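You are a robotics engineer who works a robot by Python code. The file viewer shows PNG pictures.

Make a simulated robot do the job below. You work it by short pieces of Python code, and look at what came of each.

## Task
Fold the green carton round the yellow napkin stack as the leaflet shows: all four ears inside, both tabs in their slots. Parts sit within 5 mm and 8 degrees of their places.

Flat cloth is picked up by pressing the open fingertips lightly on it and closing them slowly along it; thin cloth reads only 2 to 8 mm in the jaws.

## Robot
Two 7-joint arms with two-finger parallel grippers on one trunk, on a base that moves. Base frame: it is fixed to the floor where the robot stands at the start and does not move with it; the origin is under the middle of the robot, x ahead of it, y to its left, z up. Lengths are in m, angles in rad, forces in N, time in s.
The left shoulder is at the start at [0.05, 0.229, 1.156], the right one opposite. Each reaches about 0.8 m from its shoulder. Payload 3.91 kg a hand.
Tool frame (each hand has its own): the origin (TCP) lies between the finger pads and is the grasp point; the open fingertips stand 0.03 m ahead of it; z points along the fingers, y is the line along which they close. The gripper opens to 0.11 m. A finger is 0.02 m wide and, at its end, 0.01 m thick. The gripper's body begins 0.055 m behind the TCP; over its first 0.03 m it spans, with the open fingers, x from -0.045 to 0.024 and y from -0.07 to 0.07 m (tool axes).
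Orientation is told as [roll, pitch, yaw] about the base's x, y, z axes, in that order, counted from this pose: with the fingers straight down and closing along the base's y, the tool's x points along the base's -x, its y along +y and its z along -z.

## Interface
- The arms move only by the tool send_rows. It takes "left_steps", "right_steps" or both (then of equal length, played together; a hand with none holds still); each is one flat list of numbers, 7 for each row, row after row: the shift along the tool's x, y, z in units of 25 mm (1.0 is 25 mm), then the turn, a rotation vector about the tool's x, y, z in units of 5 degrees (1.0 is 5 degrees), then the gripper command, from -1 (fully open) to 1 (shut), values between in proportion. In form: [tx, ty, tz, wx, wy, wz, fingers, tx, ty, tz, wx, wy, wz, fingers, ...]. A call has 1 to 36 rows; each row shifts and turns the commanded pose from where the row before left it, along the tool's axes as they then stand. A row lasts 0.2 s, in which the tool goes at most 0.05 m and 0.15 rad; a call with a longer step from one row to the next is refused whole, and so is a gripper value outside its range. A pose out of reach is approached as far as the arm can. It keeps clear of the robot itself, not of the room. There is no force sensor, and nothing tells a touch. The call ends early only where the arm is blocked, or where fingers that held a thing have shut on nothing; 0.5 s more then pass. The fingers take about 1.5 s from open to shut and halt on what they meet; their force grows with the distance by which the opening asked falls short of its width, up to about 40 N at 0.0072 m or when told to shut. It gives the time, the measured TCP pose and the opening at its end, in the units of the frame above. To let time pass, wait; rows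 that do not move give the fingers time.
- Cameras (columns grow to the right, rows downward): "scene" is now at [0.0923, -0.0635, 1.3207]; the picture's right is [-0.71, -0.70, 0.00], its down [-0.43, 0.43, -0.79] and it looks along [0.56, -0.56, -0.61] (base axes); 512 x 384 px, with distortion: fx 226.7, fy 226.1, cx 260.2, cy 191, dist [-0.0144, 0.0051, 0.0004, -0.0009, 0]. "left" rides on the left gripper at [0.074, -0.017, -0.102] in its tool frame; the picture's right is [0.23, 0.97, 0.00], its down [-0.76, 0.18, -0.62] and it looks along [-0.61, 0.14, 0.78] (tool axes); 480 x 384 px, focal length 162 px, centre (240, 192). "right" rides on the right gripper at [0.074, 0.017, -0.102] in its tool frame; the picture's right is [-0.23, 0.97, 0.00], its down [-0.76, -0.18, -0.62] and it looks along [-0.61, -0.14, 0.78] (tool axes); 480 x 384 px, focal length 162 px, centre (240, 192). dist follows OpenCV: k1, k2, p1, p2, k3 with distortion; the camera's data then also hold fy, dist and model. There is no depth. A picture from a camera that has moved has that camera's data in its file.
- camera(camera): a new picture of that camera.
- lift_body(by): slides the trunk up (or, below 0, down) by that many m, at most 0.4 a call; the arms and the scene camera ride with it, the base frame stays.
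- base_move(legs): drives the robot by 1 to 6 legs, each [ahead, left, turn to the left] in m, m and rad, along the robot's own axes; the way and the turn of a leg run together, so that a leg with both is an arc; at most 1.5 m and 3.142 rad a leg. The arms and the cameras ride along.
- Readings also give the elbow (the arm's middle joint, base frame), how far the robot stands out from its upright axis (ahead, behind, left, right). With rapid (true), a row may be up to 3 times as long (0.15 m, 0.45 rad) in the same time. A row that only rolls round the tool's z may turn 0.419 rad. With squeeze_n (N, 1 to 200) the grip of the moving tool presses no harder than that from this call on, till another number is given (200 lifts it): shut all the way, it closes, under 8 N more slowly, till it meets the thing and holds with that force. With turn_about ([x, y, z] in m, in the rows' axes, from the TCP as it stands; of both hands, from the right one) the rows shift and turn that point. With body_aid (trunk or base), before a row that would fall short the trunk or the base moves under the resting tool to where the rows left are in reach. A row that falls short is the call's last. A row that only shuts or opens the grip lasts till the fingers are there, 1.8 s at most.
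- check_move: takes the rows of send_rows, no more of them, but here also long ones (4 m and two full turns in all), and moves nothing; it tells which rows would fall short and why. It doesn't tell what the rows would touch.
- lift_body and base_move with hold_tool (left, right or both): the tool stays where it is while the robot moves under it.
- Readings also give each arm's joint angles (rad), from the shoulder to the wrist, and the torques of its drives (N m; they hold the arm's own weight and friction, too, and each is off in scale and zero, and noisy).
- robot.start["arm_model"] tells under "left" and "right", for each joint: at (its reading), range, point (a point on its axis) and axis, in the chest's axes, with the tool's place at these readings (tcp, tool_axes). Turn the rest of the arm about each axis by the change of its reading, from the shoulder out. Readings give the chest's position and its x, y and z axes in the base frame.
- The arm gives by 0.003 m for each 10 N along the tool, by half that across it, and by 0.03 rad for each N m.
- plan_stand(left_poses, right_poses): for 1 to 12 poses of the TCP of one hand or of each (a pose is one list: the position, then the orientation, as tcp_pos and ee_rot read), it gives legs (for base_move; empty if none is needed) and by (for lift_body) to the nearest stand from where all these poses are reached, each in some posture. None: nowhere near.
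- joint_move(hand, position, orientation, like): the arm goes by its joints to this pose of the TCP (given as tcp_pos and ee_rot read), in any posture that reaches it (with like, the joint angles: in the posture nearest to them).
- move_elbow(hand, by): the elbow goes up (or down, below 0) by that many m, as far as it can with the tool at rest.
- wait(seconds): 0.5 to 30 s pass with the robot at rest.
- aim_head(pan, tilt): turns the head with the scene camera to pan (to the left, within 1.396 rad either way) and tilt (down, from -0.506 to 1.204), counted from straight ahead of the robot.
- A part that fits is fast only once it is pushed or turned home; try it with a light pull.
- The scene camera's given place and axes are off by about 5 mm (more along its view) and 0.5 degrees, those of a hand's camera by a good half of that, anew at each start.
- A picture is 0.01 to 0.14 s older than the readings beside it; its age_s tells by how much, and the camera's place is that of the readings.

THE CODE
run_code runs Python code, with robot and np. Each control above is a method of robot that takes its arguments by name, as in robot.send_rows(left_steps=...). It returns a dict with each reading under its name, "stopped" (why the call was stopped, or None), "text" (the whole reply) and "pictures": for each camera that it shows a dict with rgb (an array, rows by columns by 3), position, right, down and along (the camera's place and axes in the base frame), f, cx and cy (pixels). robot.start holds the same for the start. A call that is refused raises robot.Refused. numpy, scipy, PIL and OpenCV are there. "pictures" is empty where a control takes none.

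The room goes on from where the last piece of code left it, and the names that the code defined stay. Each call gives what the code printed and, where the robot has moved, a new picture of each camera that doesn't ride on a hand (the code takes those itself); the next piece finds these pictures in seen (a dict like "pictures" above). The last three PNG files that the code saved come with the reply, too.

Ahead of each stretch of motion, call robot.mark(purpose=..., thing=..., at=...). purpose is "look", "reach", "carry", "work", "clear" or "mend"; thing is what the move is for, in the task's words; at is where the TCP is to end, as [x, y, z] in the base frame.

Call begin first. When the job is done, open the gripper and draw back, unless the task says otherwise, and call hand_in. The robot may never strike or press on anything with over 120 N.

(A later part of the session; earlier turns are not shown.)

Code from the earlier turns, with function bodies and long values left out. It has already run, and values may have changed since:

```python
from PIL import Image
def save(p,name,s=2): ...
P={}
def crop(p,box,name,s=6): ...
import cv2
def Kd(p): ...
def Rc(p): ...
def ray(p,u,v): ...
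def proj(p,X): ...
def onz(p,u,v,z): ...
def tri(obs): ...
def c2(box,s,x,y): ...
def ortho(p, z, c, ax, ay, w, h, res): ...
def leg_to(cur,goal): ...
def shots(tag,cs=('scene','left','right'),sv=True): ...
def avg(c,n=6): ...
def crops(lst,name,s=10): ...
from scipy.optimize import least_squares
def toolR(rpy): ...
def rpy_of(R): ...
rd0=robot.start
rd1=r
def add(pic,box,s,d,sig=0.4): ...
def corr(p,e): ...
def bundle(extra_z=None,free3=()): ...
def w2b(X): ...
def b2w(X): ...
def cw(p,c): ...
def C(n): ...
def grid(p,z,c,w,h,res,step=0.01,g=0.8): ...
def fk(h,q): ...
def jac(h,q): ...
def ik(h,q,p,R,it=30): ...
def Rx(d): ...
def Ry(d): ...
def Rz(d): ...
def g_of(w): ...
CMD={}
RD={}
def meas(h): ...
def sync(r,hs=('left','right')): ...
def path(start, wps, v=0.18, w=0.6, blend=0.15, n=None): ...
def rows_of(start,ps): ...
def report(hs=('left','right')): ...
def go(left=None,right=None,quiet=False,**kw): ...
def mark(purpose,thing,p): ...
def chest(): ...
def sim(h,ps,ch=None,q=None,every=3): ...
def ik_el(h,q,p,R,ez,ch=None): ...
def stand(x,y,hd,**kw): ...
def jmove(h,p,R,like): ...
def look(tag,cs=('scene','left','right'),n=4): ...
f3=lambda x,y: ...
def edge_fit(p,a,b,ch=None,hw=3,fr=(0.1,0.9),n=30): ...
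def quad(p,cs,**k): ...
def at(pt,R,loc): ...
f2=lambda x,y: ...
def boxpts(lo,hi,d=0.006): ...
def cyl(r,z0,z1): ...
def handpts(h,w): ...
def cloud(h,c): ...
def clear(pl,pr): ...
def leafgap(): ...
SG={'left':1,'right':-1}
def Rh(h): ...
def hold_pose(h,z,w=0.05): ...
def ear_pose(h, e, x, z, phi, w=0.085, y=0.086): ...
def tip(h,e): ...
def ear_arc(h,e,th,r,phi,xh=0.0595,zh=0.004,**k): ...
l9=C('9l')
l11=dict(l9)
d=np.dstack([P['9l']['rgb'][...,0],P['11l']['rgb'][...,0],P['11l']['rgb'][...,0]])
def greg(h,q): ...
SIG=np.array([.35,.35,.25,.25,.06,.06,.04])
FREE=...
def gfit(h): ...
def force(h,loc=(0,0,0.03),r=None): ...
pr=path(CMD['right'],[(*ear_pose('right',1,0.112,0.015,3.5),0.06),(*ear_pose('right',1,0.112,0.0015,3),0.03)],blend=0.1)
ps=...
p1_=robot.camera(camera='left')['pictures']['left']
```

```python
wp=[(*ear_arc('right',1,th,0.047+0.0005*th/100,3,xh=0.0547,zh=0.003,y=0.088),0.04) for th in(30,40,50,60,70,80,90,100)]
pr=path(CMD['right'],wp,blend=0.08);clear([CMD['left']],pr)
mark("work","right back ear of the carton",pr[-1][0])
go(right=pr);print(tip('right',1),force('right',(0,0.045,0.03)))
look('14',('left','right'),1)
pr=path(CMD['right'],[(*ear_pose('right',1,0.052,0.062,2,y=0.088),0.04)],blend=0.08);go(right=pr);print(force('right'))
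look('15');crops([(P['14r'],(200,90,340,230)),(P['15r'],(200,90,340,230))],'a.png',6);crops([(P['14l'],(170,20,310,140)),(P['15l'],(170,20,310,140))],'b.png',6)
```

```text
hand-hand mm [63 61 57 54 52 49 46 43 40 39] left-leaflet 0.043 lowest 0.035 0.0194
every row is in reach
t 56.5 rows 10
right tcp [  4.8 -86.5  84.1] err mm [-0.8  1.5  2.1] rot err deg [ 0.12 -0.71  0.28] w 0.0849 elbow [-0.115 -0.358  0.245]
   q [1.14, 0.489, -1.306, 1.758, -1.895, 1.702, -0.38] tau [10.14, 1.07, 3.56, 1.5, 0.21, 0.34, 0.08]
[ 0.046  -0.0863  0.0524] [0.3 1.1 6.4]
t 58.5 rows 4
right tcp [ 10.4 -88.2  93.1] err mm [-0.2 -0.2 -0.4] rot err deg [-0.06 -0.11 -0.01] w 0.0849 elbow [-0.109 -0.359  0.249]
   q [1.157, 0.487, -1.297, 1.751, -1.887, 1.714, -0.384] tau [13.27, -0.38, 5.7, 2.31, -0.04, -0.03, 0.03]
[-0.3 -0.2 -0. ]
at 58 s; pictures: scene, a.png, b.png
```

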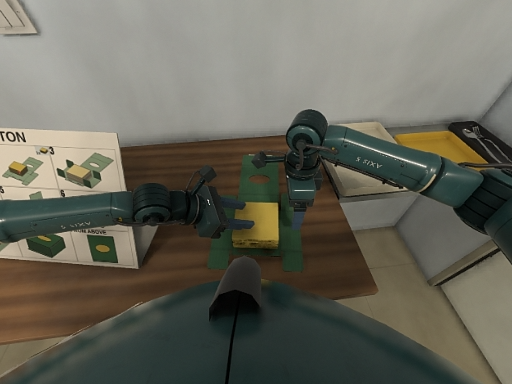

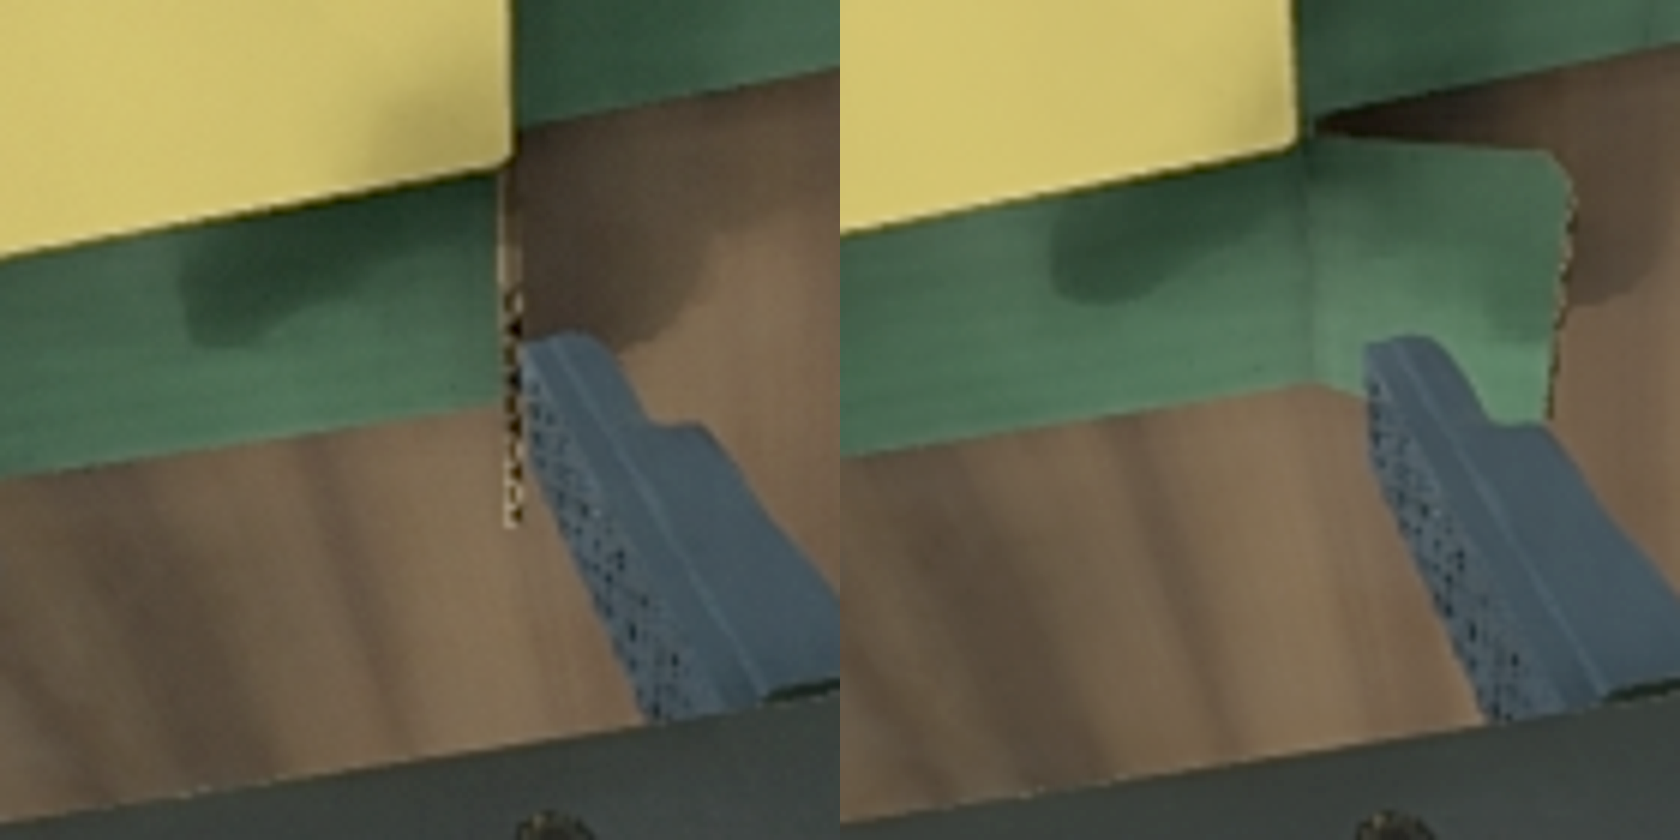

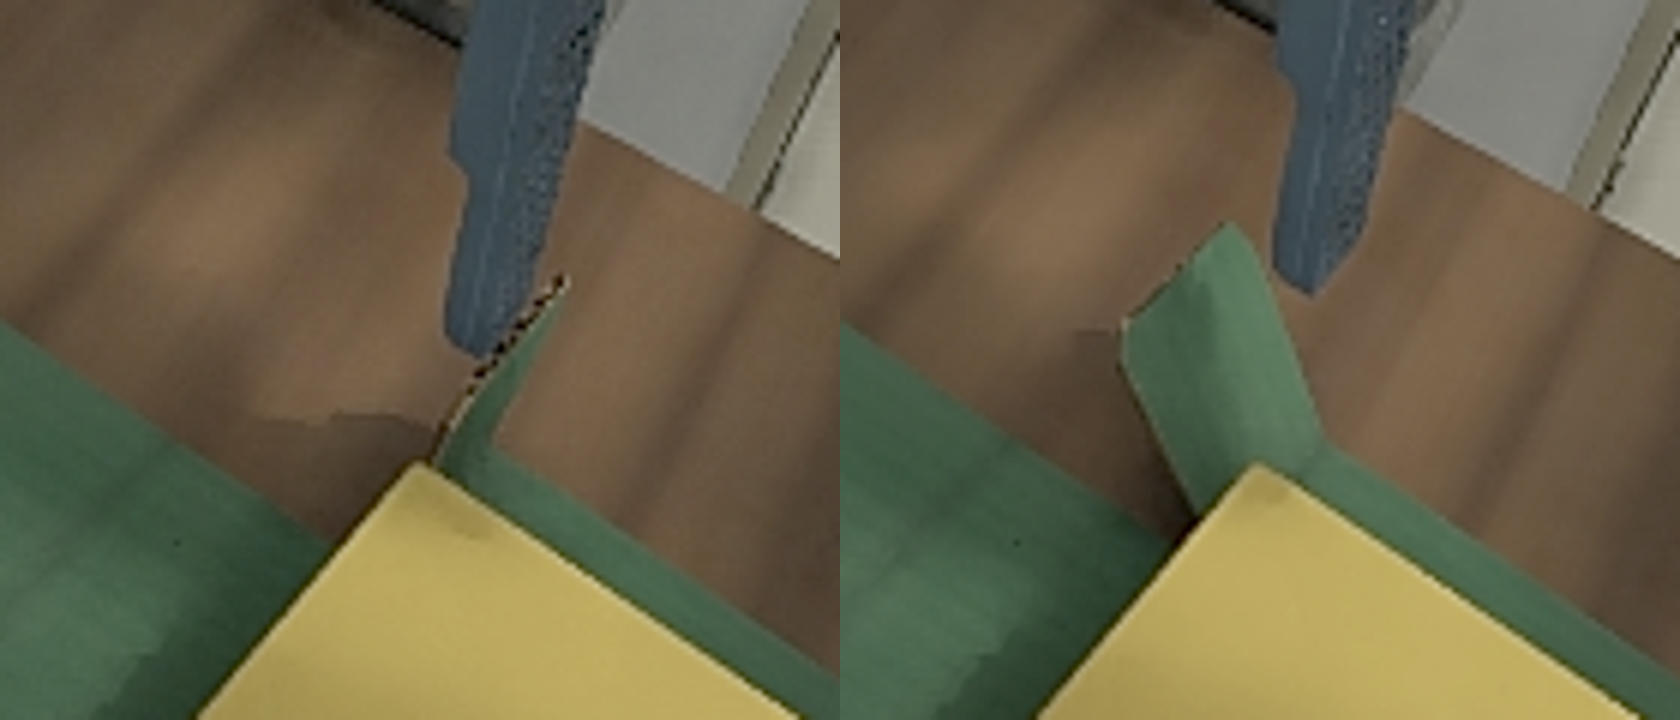

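```python
TH=0.002
def carton(s):
    # returns dict of polygons (inner faces), W frame
    B=Rz(s['yaw']);o=np.array([s['x'],s['y'],s['z']])/1000;out={}
    def put(n,R,t,pp): out[n]=(np.array([(a,b,0) for a,b in pp])/1000@R.T+t)@B.T+o
    put('base',np.eye(3),np.zeros(3),[(-73,-59),(62,-60),(62,60),(-73,59)])
    for k in(1,-1): put('slot%d'%k,np.eye(3),np.zeros(3),[(-65,17*k),(-60,17*k),(-60,43*k),(-65,43*k)])
    for n,k in(('L',1),('R',-1)):
        R=Rx(k*s['w'+n]);t=np.array([0,0.06*k,0]);put('w'+n,R,t,[(-59.3,0),(59.3,0),(59.3,49.7*k),(-59.3,49.7*k)])
        for m,e in(('B',1),('F',-1)):
            put('e'+n+m,R@Ry(-e*s['e'+n+m]),t+R@[0.0593*e,0,0],[(0,3*k),(46*e,3*k),(50*e,7*k),(50*e,45*k),(43*e,49*k),(0,49.7*k)])
    R=Ry(-s['b']);t=np.array([0.062,0,0]);put('back',R,t,[(0,-59.5),(52,-59.5),(52,59.5),(0,59.5)])
    t=t+R@[0.052,0,0];R=R@Ry(-s['l']);put('lid',R,t,[(0,-59.5),(126,-59.5),(126,59.5),(0,59.5)])
    put('win',R,t,[(63.5+19*np.cos(a),32.5*np.sin(a)) for a in np.linspace(0,2*np.pi,16,endpoint=False)])
    t=t+R@[0.126,0,0];R=R@Ry(-s['f']);put('front',R,t,[(0,-59.5),(51,-59.5),(51,59.5),(0,59.5)])
    for k in(1,-1): put('tab%d'%k,R,t,[(51,20*k),(54,20*k),(54,40*k),(51,40*k)])
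    put('stack',Rz(s['syaw']),np.array([s['sx']/1000,s['sy']/1000,0.042]),[(-54,-54),(54,-54),(54,54),(-54,54)])
    return out
def overlay(p,s,box,sc,only=None,g=0.7):
    im=Image.fromarray(p['rgb']).crop(box);im=np.array(im.resize((im.width*sc,im.height*sc),Image.BICUBIC));im=(255*(im/255.)**g).astype(np.uint8)
    if s:
      for n,X in carton(s).items():
        if only and n not in only: continue
        if ((X-p['position'])@p['along']).min()<0.01: continue
        u=(proj(p,X)-box[:2]+.5)*sc-.5;cv2.polylines(im,[(u*16).astype(np.int32)],True,(255,60,60) if n!='stack' else (60,60,255),1,cv2.LINE_AA,4)
    return im
def show(name,*ims):
    h=max(i.shape[0] for i in ims);Image.fromarray(np.hstack([np.pad(i,((0,h-i.shape[0]),(0,0),(0,0))) for i in ims])).save(name)
def fit(s,keys,obs,prior={}):
    def f(x):
        t=dict(s);t.update(zip(keys,x));M=carton(t)
        return np.concatenate([proj(p,M[n][i])[0]-uv for p,n,i,uv in obs]+[[(t[k]-s[k])/v for k,v in prior.items()]])
    r=least_squares(f,[s[k] for k in keys],diff_step=None,x_scale=1.);t=dict(s);t.update(zip(keys,r.x));print({k:round(float(t[k]),1) for k in keys},'res',np.abs(r.fun).max().round(1));return t
ST=dict(x=-1.5,y=-1,z=3,yaw=-1.6,wL=0,wR=0,eLB=0,eLF=0,eRB=55,eRF=0,b=0,l=0,f=0,sx=-0.5,sy=1.5,syaw=0)
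show('a.png',overlay(C('15l'),ST,(0,0,400,240),4));show('b.png',overlay(C('15r'),ST,(80,0,480,240),4))
```

```text
at 58 s; pictures: a.png, b.png
```

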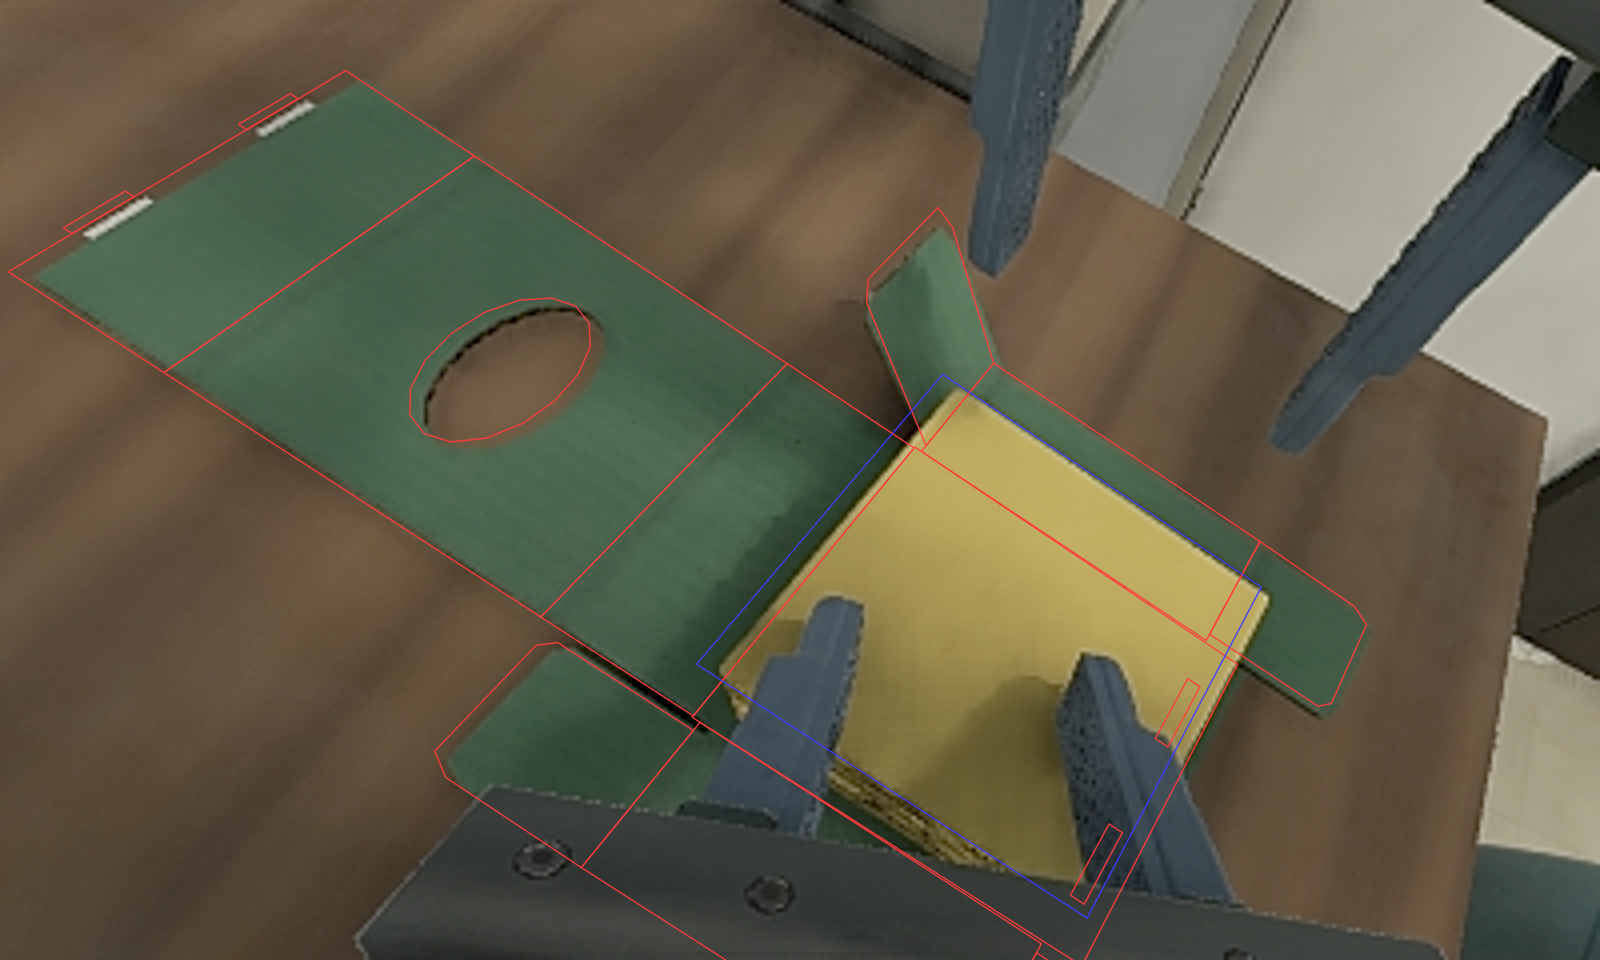

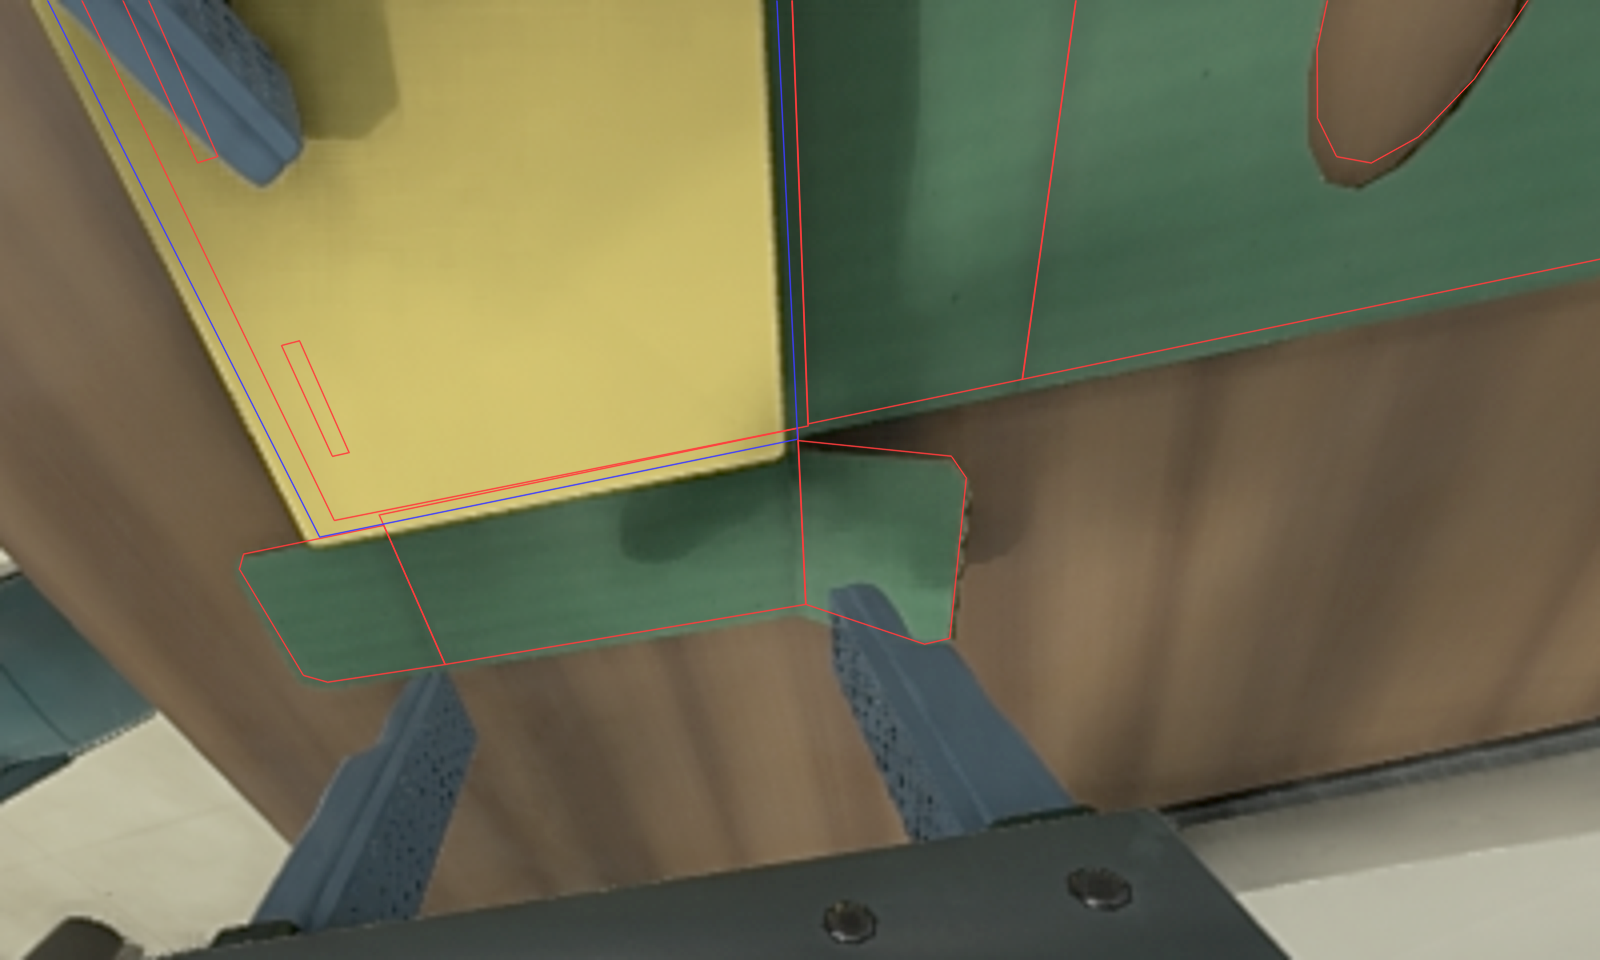

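```python
xh=0.0547
def ep(x,z,v=0.06,phi=3,w=0.085): return (*ear_pose('right',1,x,z,phi,w,y=0.089),v)
wp=[ep(0.09,0.056,0.1),ep(0.095,0.046),ep(0.091,0.034)]
wp+=[ep(xh+0.05*np.cos(np.radians(t))+0.001,0.003+0.05*np.sin(np.radians(t))-0.009) for t in(56,68,80,90)]
wp+=[ep(xh+0.041*np.cos(np.radians(t)),0.003+0.041*np.sin(np.radians(t))) for t in(100,112,122,130)]
pr=path(CMD['right'],wp,blend=0.06);clear([CMD['left']],pr)
go(right=pr);print(tip('right',1),force('right',(0,0.045,0.03)))
look('16',('right',),1)
pr=path(CMD['right'],[ep(0.045,0.05),ep(0.05,0.066)],blend=0.08);go(right=pr);FREE['right'].append(dict(RD))
look('17',('left','right'),2)
ST.update(x=-2.5,y=-2.5)
show('a.png',overlay(C('16r'),dict(ST,eRB=132),(170,70,330,220),5),overlay(C('17r'),dict(ST,eRB=86),(170,70,330,220),5));show('b.png',overlay(C('17l'),dict(ST,eRB=86),(170,20,310,140),6))
```

```text
hand-hand mm [44 52 58 59 56 52 48 43 39 35 34] left-leaflet 0.043 lowest 0.035 0.0339
every row is in reach
t 61.2 rows 11
right tcp [-11.8 -89.6  65.1] err mm [ 0.7 -0.6 -1.5] rot err deg [-0.06 -0.42 -0.01] w 0.0849 elbow [-0.122 -0.365  0.234]
   q [1.101, 0.515, -1.335, 1.813, -1.922, 1.674, -0.342] tau [11.51, 0.24, 4.91, 2.53, 0.13, 0.0, -0.01]
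[ 0.0292 -0.0896  0.0332] [ 0.1 -0.3  2.1]
t 62.4 rows 5
right tcp [  9.2 -90.6  95.9] err mm [ 0.1 -1.6 -2.3] rot err deg [ 0.06 -0.25 -0.06] w 0.0849 elbow [-0.111 -0.356  0.253]
   q [1.168, 0.489, -1.297, 1.751, -1.861, 1.723, -0.384] tau [13.26, 0.25, 5.53, 2.21, 0.06, 0.07, -0.01]
at 62 s; pictures: scene, a.png, b.png
```

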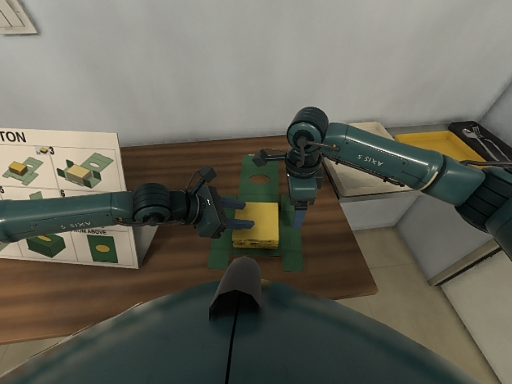

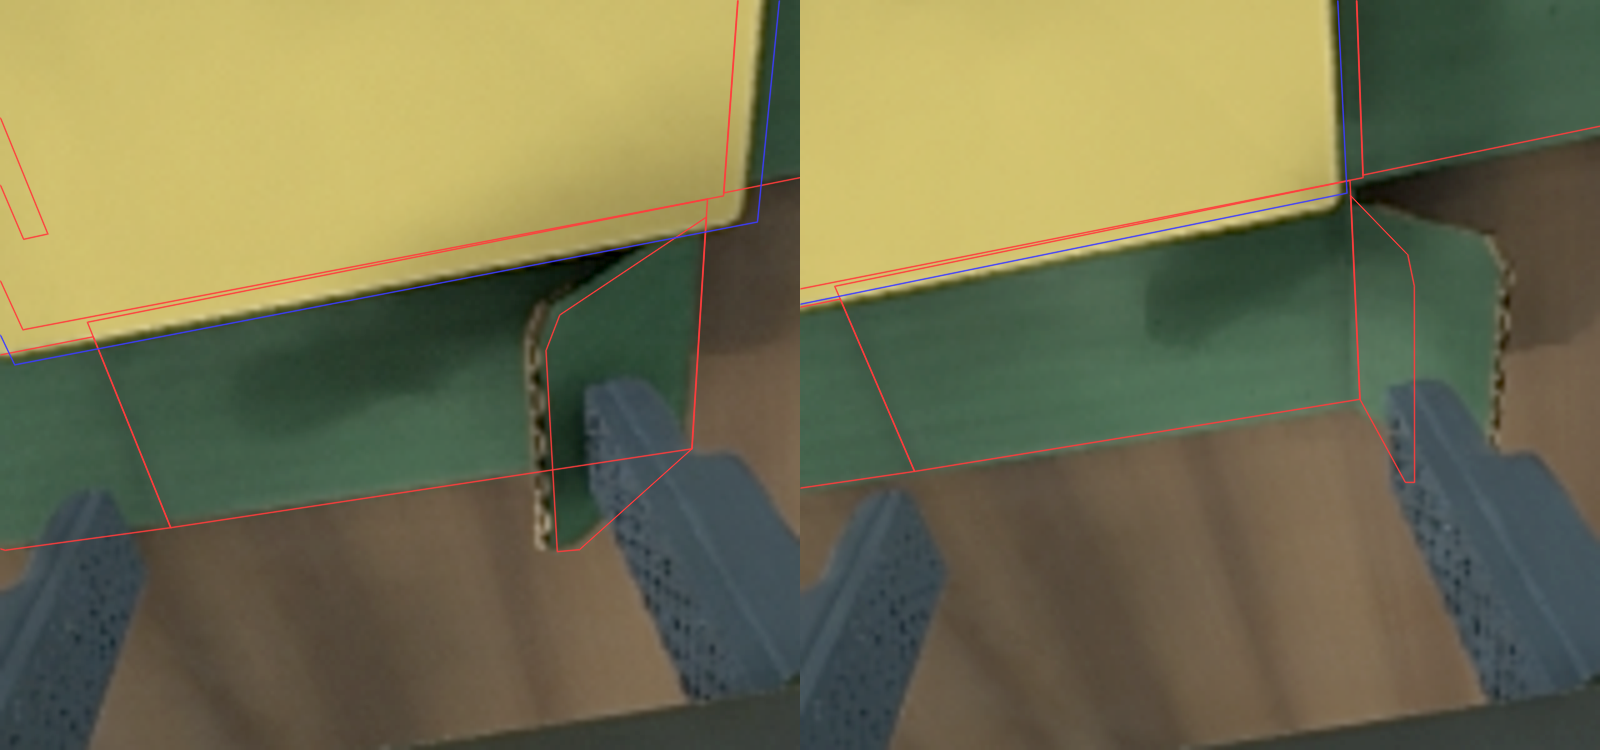

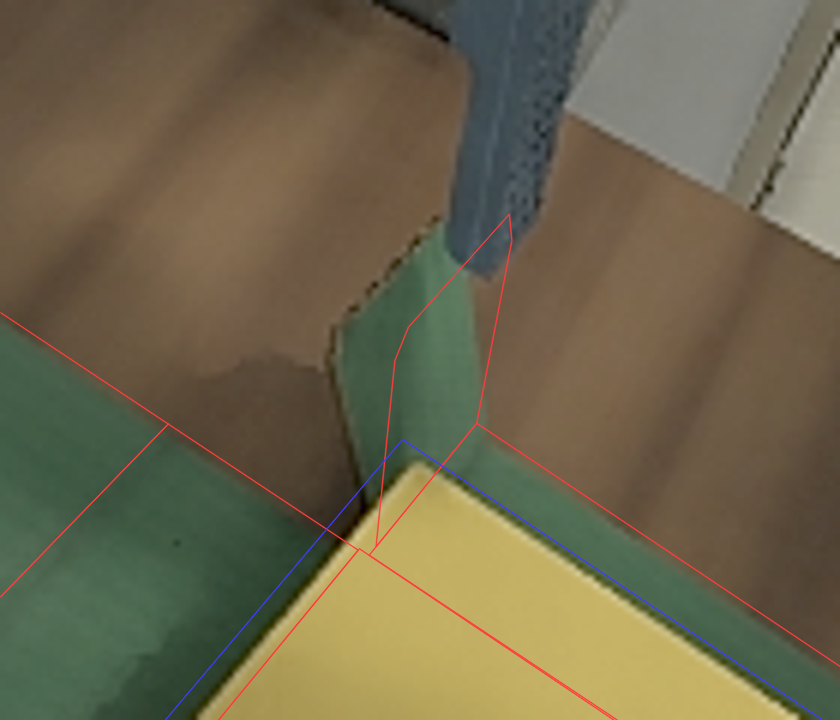

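```python
def rel_ear(p,box,sc,hinge,tipc,s0,name='eRB',idx=2):
    s=fit(s0,['x','y',name],[(p,name,5,c2(box,sc,*hinge)),(p,name,idx,c2(box,sc,*tipc))]);return s
rel_ear(C('14r'),(200,90),6,(505,405),(505,292),dict(ST,eRB=100))
rel_ear(C('15r'),(200,90),6,(1318-840,383),(1570-840,190),dict(ST,eRB=54))
rel_ear(C('16r'),(170,70),5,(686,447),(526,335),dict(ST,eRB=135))
rel_ear(C('17r'),(170,70),5,(1357-800,408),(1505-800,268),dict(ST,eRB=68))
rel_ear(C('14l'),(170,20),6,(484,441),(570,282),dict(ST,eRB=100),idx=3)
rel_ear(C('15l'),(170,20),6,(484,441),(1228-840,224),dict(ST,eRB=54),idx=3)
rel_ear(C('17l'),(170,20),6,(484,441),(440,218),dict(ST,eRB=68),idx=3)
look('18',('left','right'),2)
show('a.png',overlay(C('17r'),None,(170,70,330,220),5),overlay(C('18r'),None,(170,70,330,220),5))
```

```text
{'x': -5.7, 'y': -1.7, 'eRB': 97.6} res 0.3
{'x': -3.9, 'y': -4.0, 'eRB': 49.3} res 0.2
{'x': -3.5, 'y': -0.7, 'eRB': 134.7} res 1.0
{'x': -3.4, 'y': -4.1, 'eRB': 66.1} res 0.5
{'x': -6.4, 'y': 1.9, 'eRB': 101.3} res 0.3
{'x': -7.7, 'y': 1.8, 'eRB': 49.3} res 0.7
{'x': -7.3, 'y': 2.2, 'eRB': 65.6} res 0.7
at 62 s; pictures: a.png
```

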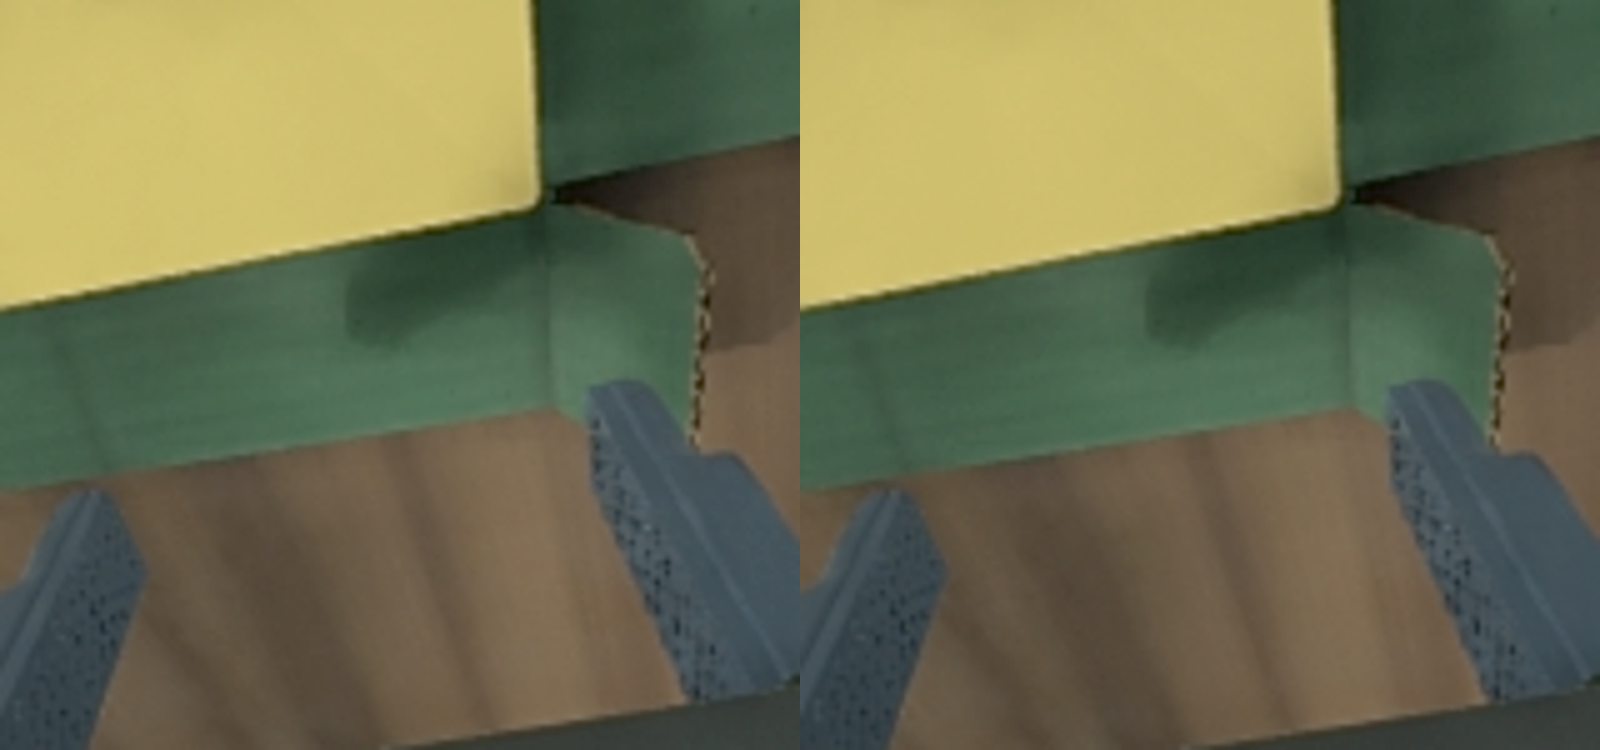

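```python
xh=0.0547
wp=[ep(0.08,0.06,0.1),ep(0.085,0.05),ep(0.081,0.039)]
wp+=[ep(xh+0.05*np.cos(np.radians(t))+0.001,0.003+0.05*np.sin(np.radians(t))-0.01) for t in(70,80,90)]
arc=lambda t,r=0.039:ep(xh+r*np.cos(np.radians(t)),0.004+r*np.sin(np.radians(t)))
wp+=[arc(t) for t in(100,112,124,136,146,153)]
pr=path(CMD['right'],wp,blend=0.06);clear([CMD['left']],pr+[arc(172)[:3]])
go(right=pr);F=force('right',(0,0.045,0.03));print(tip('right',1),F)
if np.linalg.norm(F)<5:
    go(right=[arc(158)[:3],arc(163)[:3]]);F=force('right',(0,0.045,0.03));print(tip('right',1),F)
if np.linalg.norm(F)<5:
    go(right=[arc(168)[:3],arc(172)[:3]]);F=force('right',(0,0.045,0.03));print(tip('right',1),F)
look('19',('right','scene'),1);show('a.png',overlay(C('19r'),None,(170,70,350,220),5),overlay(C('19s'),None,(220,170,320,280),7))
```

```text
hand-hand mm [44 51 54 54 50 46 42 38 35 35 36 40] left-leaflet 0.043 lowest 0.035 0.0089
every row is in reach
t 65.1 rows 11
right tcp [-20.6 -90.   53.1] err mm [ 0.3 -1.  -0.8] rot err deg [-0.   -0.36 -0.01] w 0.085 elbow [-0.124 -0.367  0.233]
   q [1.08, 0.522, -1.356, 1.829, -1.944, 1.649, -0.328] tau [11.51, 0.57, 4.85, 2.85, 0.07, 0.06, 0.04]
[ 0.0204 -0.09    0.0212] [0.1 0.1 1.6]
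t 65.8 rows 2
right tcp [-23.6 -89.6  46.6] err mm [-0.1 -0.6 -1. ] rot err deg [-0.06 -0.31 -0.06] w 0.085 elbow [-0.125 -0.366  0.228]
   q [1.07, 0.524, -1.365, 1.829, -1.957, 1.637, -0.326] tau [11.21, 0.59, 4.85, 3.06, 0.13, 0.06, 0.08]
[ 0.0174 -0.0897  0.0146] [0.4 0.1 1.5]
t 66.4 rows 2
right tcp [-24.6 -89.9  42. ] err mm [ 0.2 -0.9  0.4] rot err deg [ 0.   -0.42  0.05] w 0.0849 elbow [-0.126 -0.365  0.228]
   q [1.061, 0.525, -1.372, 1.829, -1.965, 1.628, -0.326] tau [10.25, 0.5, 3.94, 2.85, 0.15, -0.02, 0.05]
[ 0.0164 -0.0899  0.0101] [-0.1 -0.4  4.3]
at 66 s; pictures: scene, a.png
```

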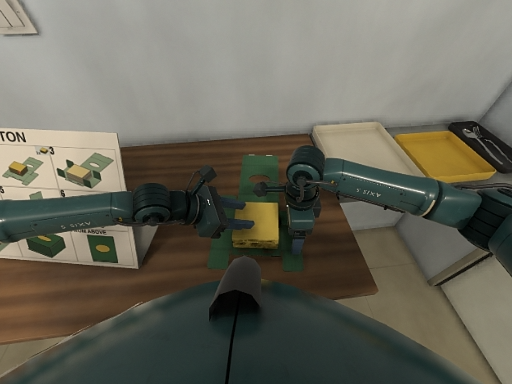

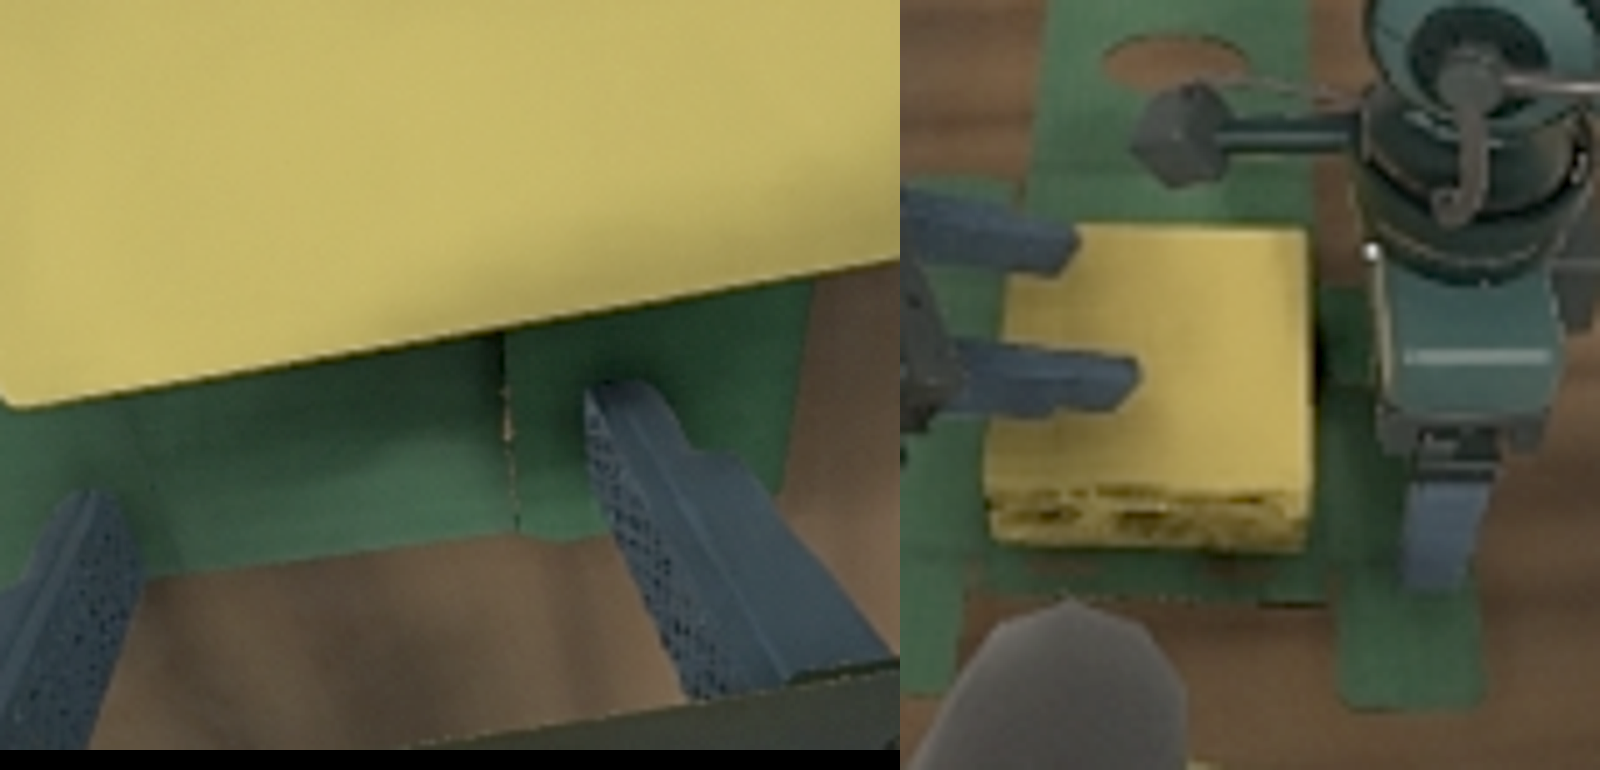

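```python
def eP(h,e,x,z,v=0.06,y=0.086,phi=3.5,w=0.06): return (*ear_pose(h,e,x,z,phi,w,y=y),v)
wp=[ep(0.02,0.028),ep(0.031,0.05),ep(0.025,0.064),eP('right',-1,0.105,0.045,0.15),eP('right',-1,0.119,0.015,0.08),eP('right',-1,0.119,0.0015,0.03)]
pr=path(CMD['right'],wp,blend=0.1);clear([CMD['left']],pr)
mark("reach","right front ear of the carton",pr[-1][0])
go(right=pr);print(tip('right',-1),force('right',(0,-0.033,0.03)),force('left',(-0.01,0,0.03)))
look('20',('right','left'),2);Image.fromarray(grid(C('20r'),0.0035,(-0.09,-0.08),0.1,0.1,0.0002)).save('b.png');show('a.png',overlay(C('20l'),None,(170,20,370,220),6))
```

```text
hand-hand mm [40 37 33 34 34 33 32 32 41 48 41 36 33 33] left-leaflet 0.043 lowest 0.035 0.0009
every row is in reach
t 69.4 rows 14
right tcp [-89.6 -86.8  34.4] err mm [ 1.3 -0.8  1.1] rot err deg [-0.   -0.05 -0.01] w 0.0598 elbow [-0.148 -0.382  0.213]
   q [0.979, 0.581, -1.436, 2.114, -2.157, 1.641, -0.103] tau [7.72, 0.57, 3.18, 2.41, 0.11, -0.13, -0.03]
[-0.1176 -0.0868  0.0026] [ 1.1 -0.6  6.7] [-0.5 -0.2 22.4]
at 69 s; pictures: scene, b.png, a.png
```

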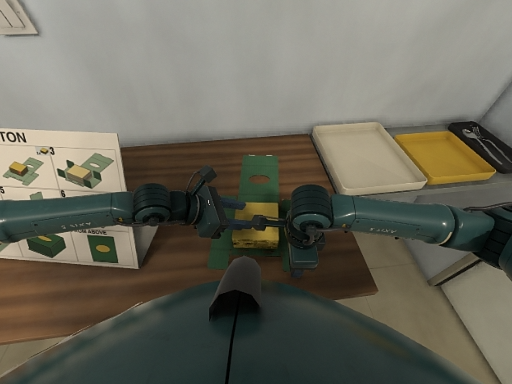

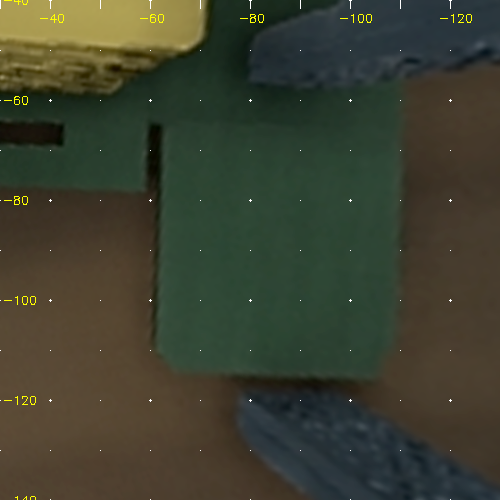

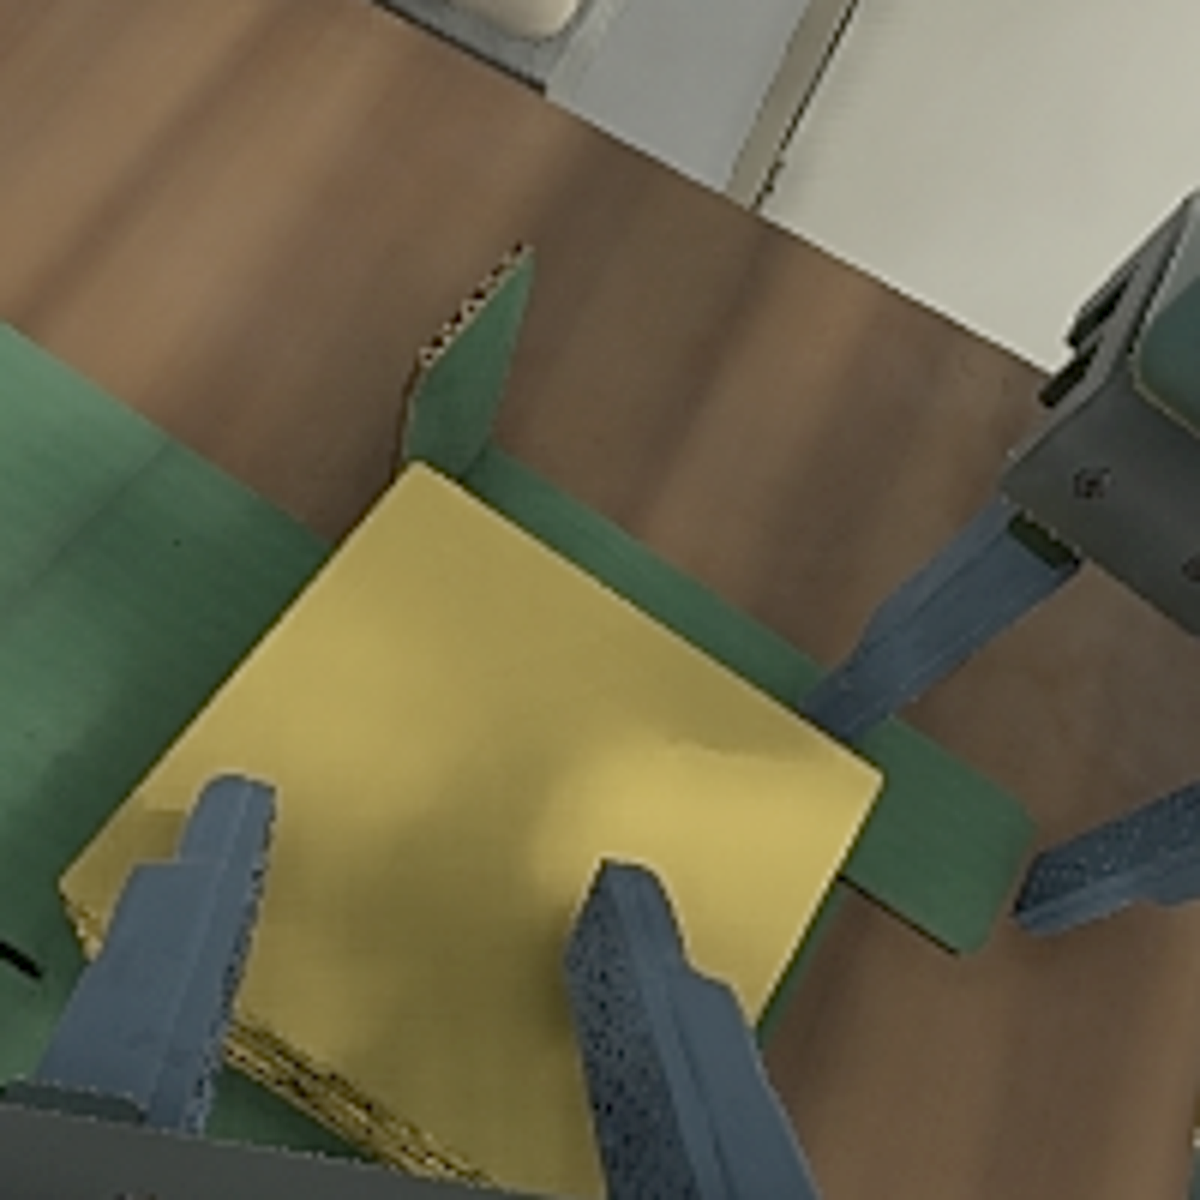

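```python
rel_ear(C('20l'),(170,20),6,(484,441),(533,249),dict(ST,eRB=86),idx=3)
def fold_ear(h,e,t0,y,z0,zend=0.0104,w=0.06):
    loc=(0,-SG[h]*e*(w/2+0.003),0.03)
    ps=[ear_pose(h,e,t0+x/1000,z0+z/1000,3.5,w,y=y) for x,z in((1.5,0),(-1.8,0),(-3.6,.3),(-4.4,2.5),(-5.2,6.5),(-6.3,11.5),(-7.8,16.5))]
    go(**{h:ps},quiet=True);F=force(h,loc);tp=tip(h,e);print('lifted?',F,tp)
    if F[0]*e<2.5: print('not engaged');return False
    xh=t0-0.0523;zh=z0+0.0015
    wp=[eP(h,e,xh+r/1000*np.cos(np.radians(t)),zh+r/1000*np.sin(np.radians(t)),0.05,y,w=w) for t,r in((30,47),(42,47),(54,47.2),(66,47.3),(78,47.5),(90,47.5),(102,47.5),(114,47),(126,46),(138,45),(150,44.5),(160,44.3))]
    wp+=[eP(h,e,xh-0.0435,zend,0.025,y,w=w)]
    go(**{h:path(CMD[h],wp,blend=0.06)},quiet=True);print('end',force(h,loc),tip(h,e),RD['t']);return True
mark("work","right front ear of the carton",eP('right',-1,0.019,0.01)[0])
fold_ear('right',-1,0.115,0.0855,0.0022)
look('21',('right','left'),1);show('a.png',overlay(C('21r'),None,(140,70,350,220),5),overlay(C('21l'),None,(170,20,370,220),4))
```

```text
{'x': -6.7, 'y': 1.7, 'eRB': 90.4} res 0.3
lifted? [-4.7 -1.2 -2.2] [-0.1119 -0.0871  0.0149]
end [-0.2 -0.1 -0.2] [-0.0192 -0.0864  0.0085] 74.5
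at 75 s; pictures: scene, a.png
```

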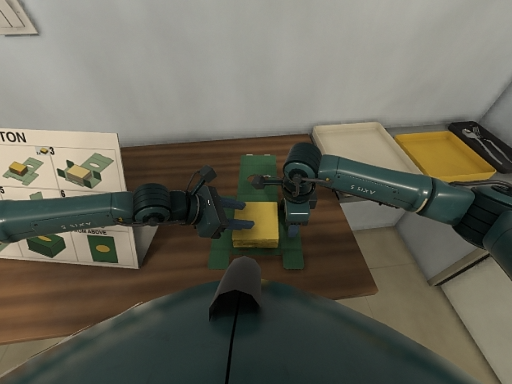

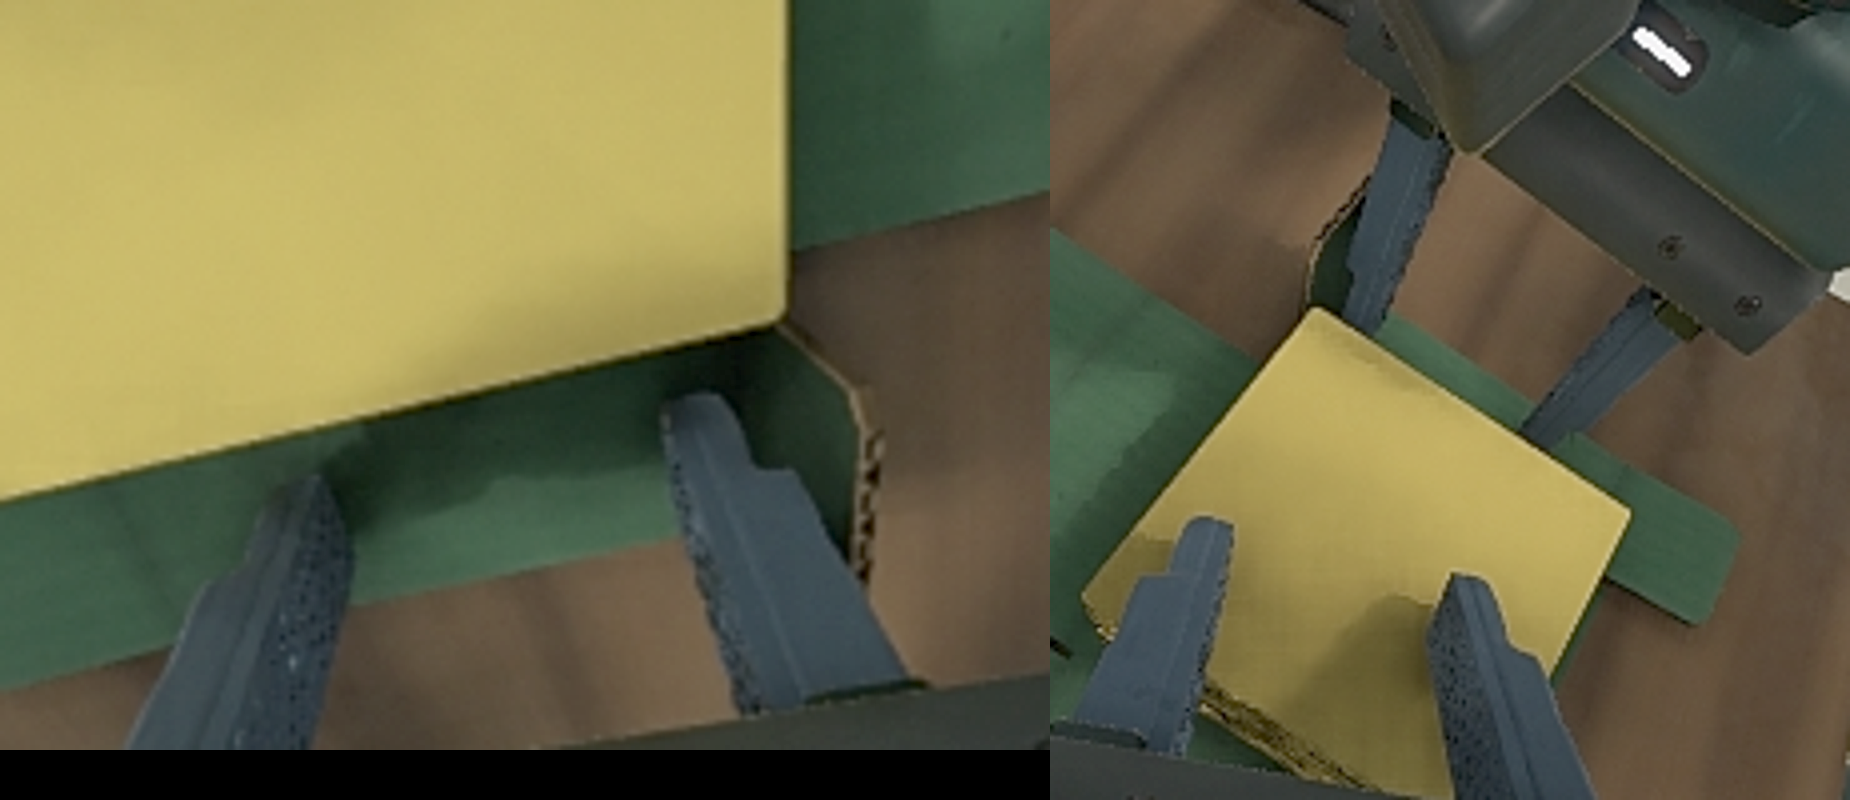

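```python
look('21',('scene',),3)
ST.update(x=-1,y=0,yaw=0,eRB=90,eRF=20)
show('a.png',overlay(C('21r'),ST,(40,70,350,260),5));show('b.png',overlay(C('21l'),ST,(0,0,400,240),4));show('c.png',overlay(C('21s'),ST,(190,140,330,280),8))
```

```text
at 75 s; pictures: a.png, b.png, c.png
```

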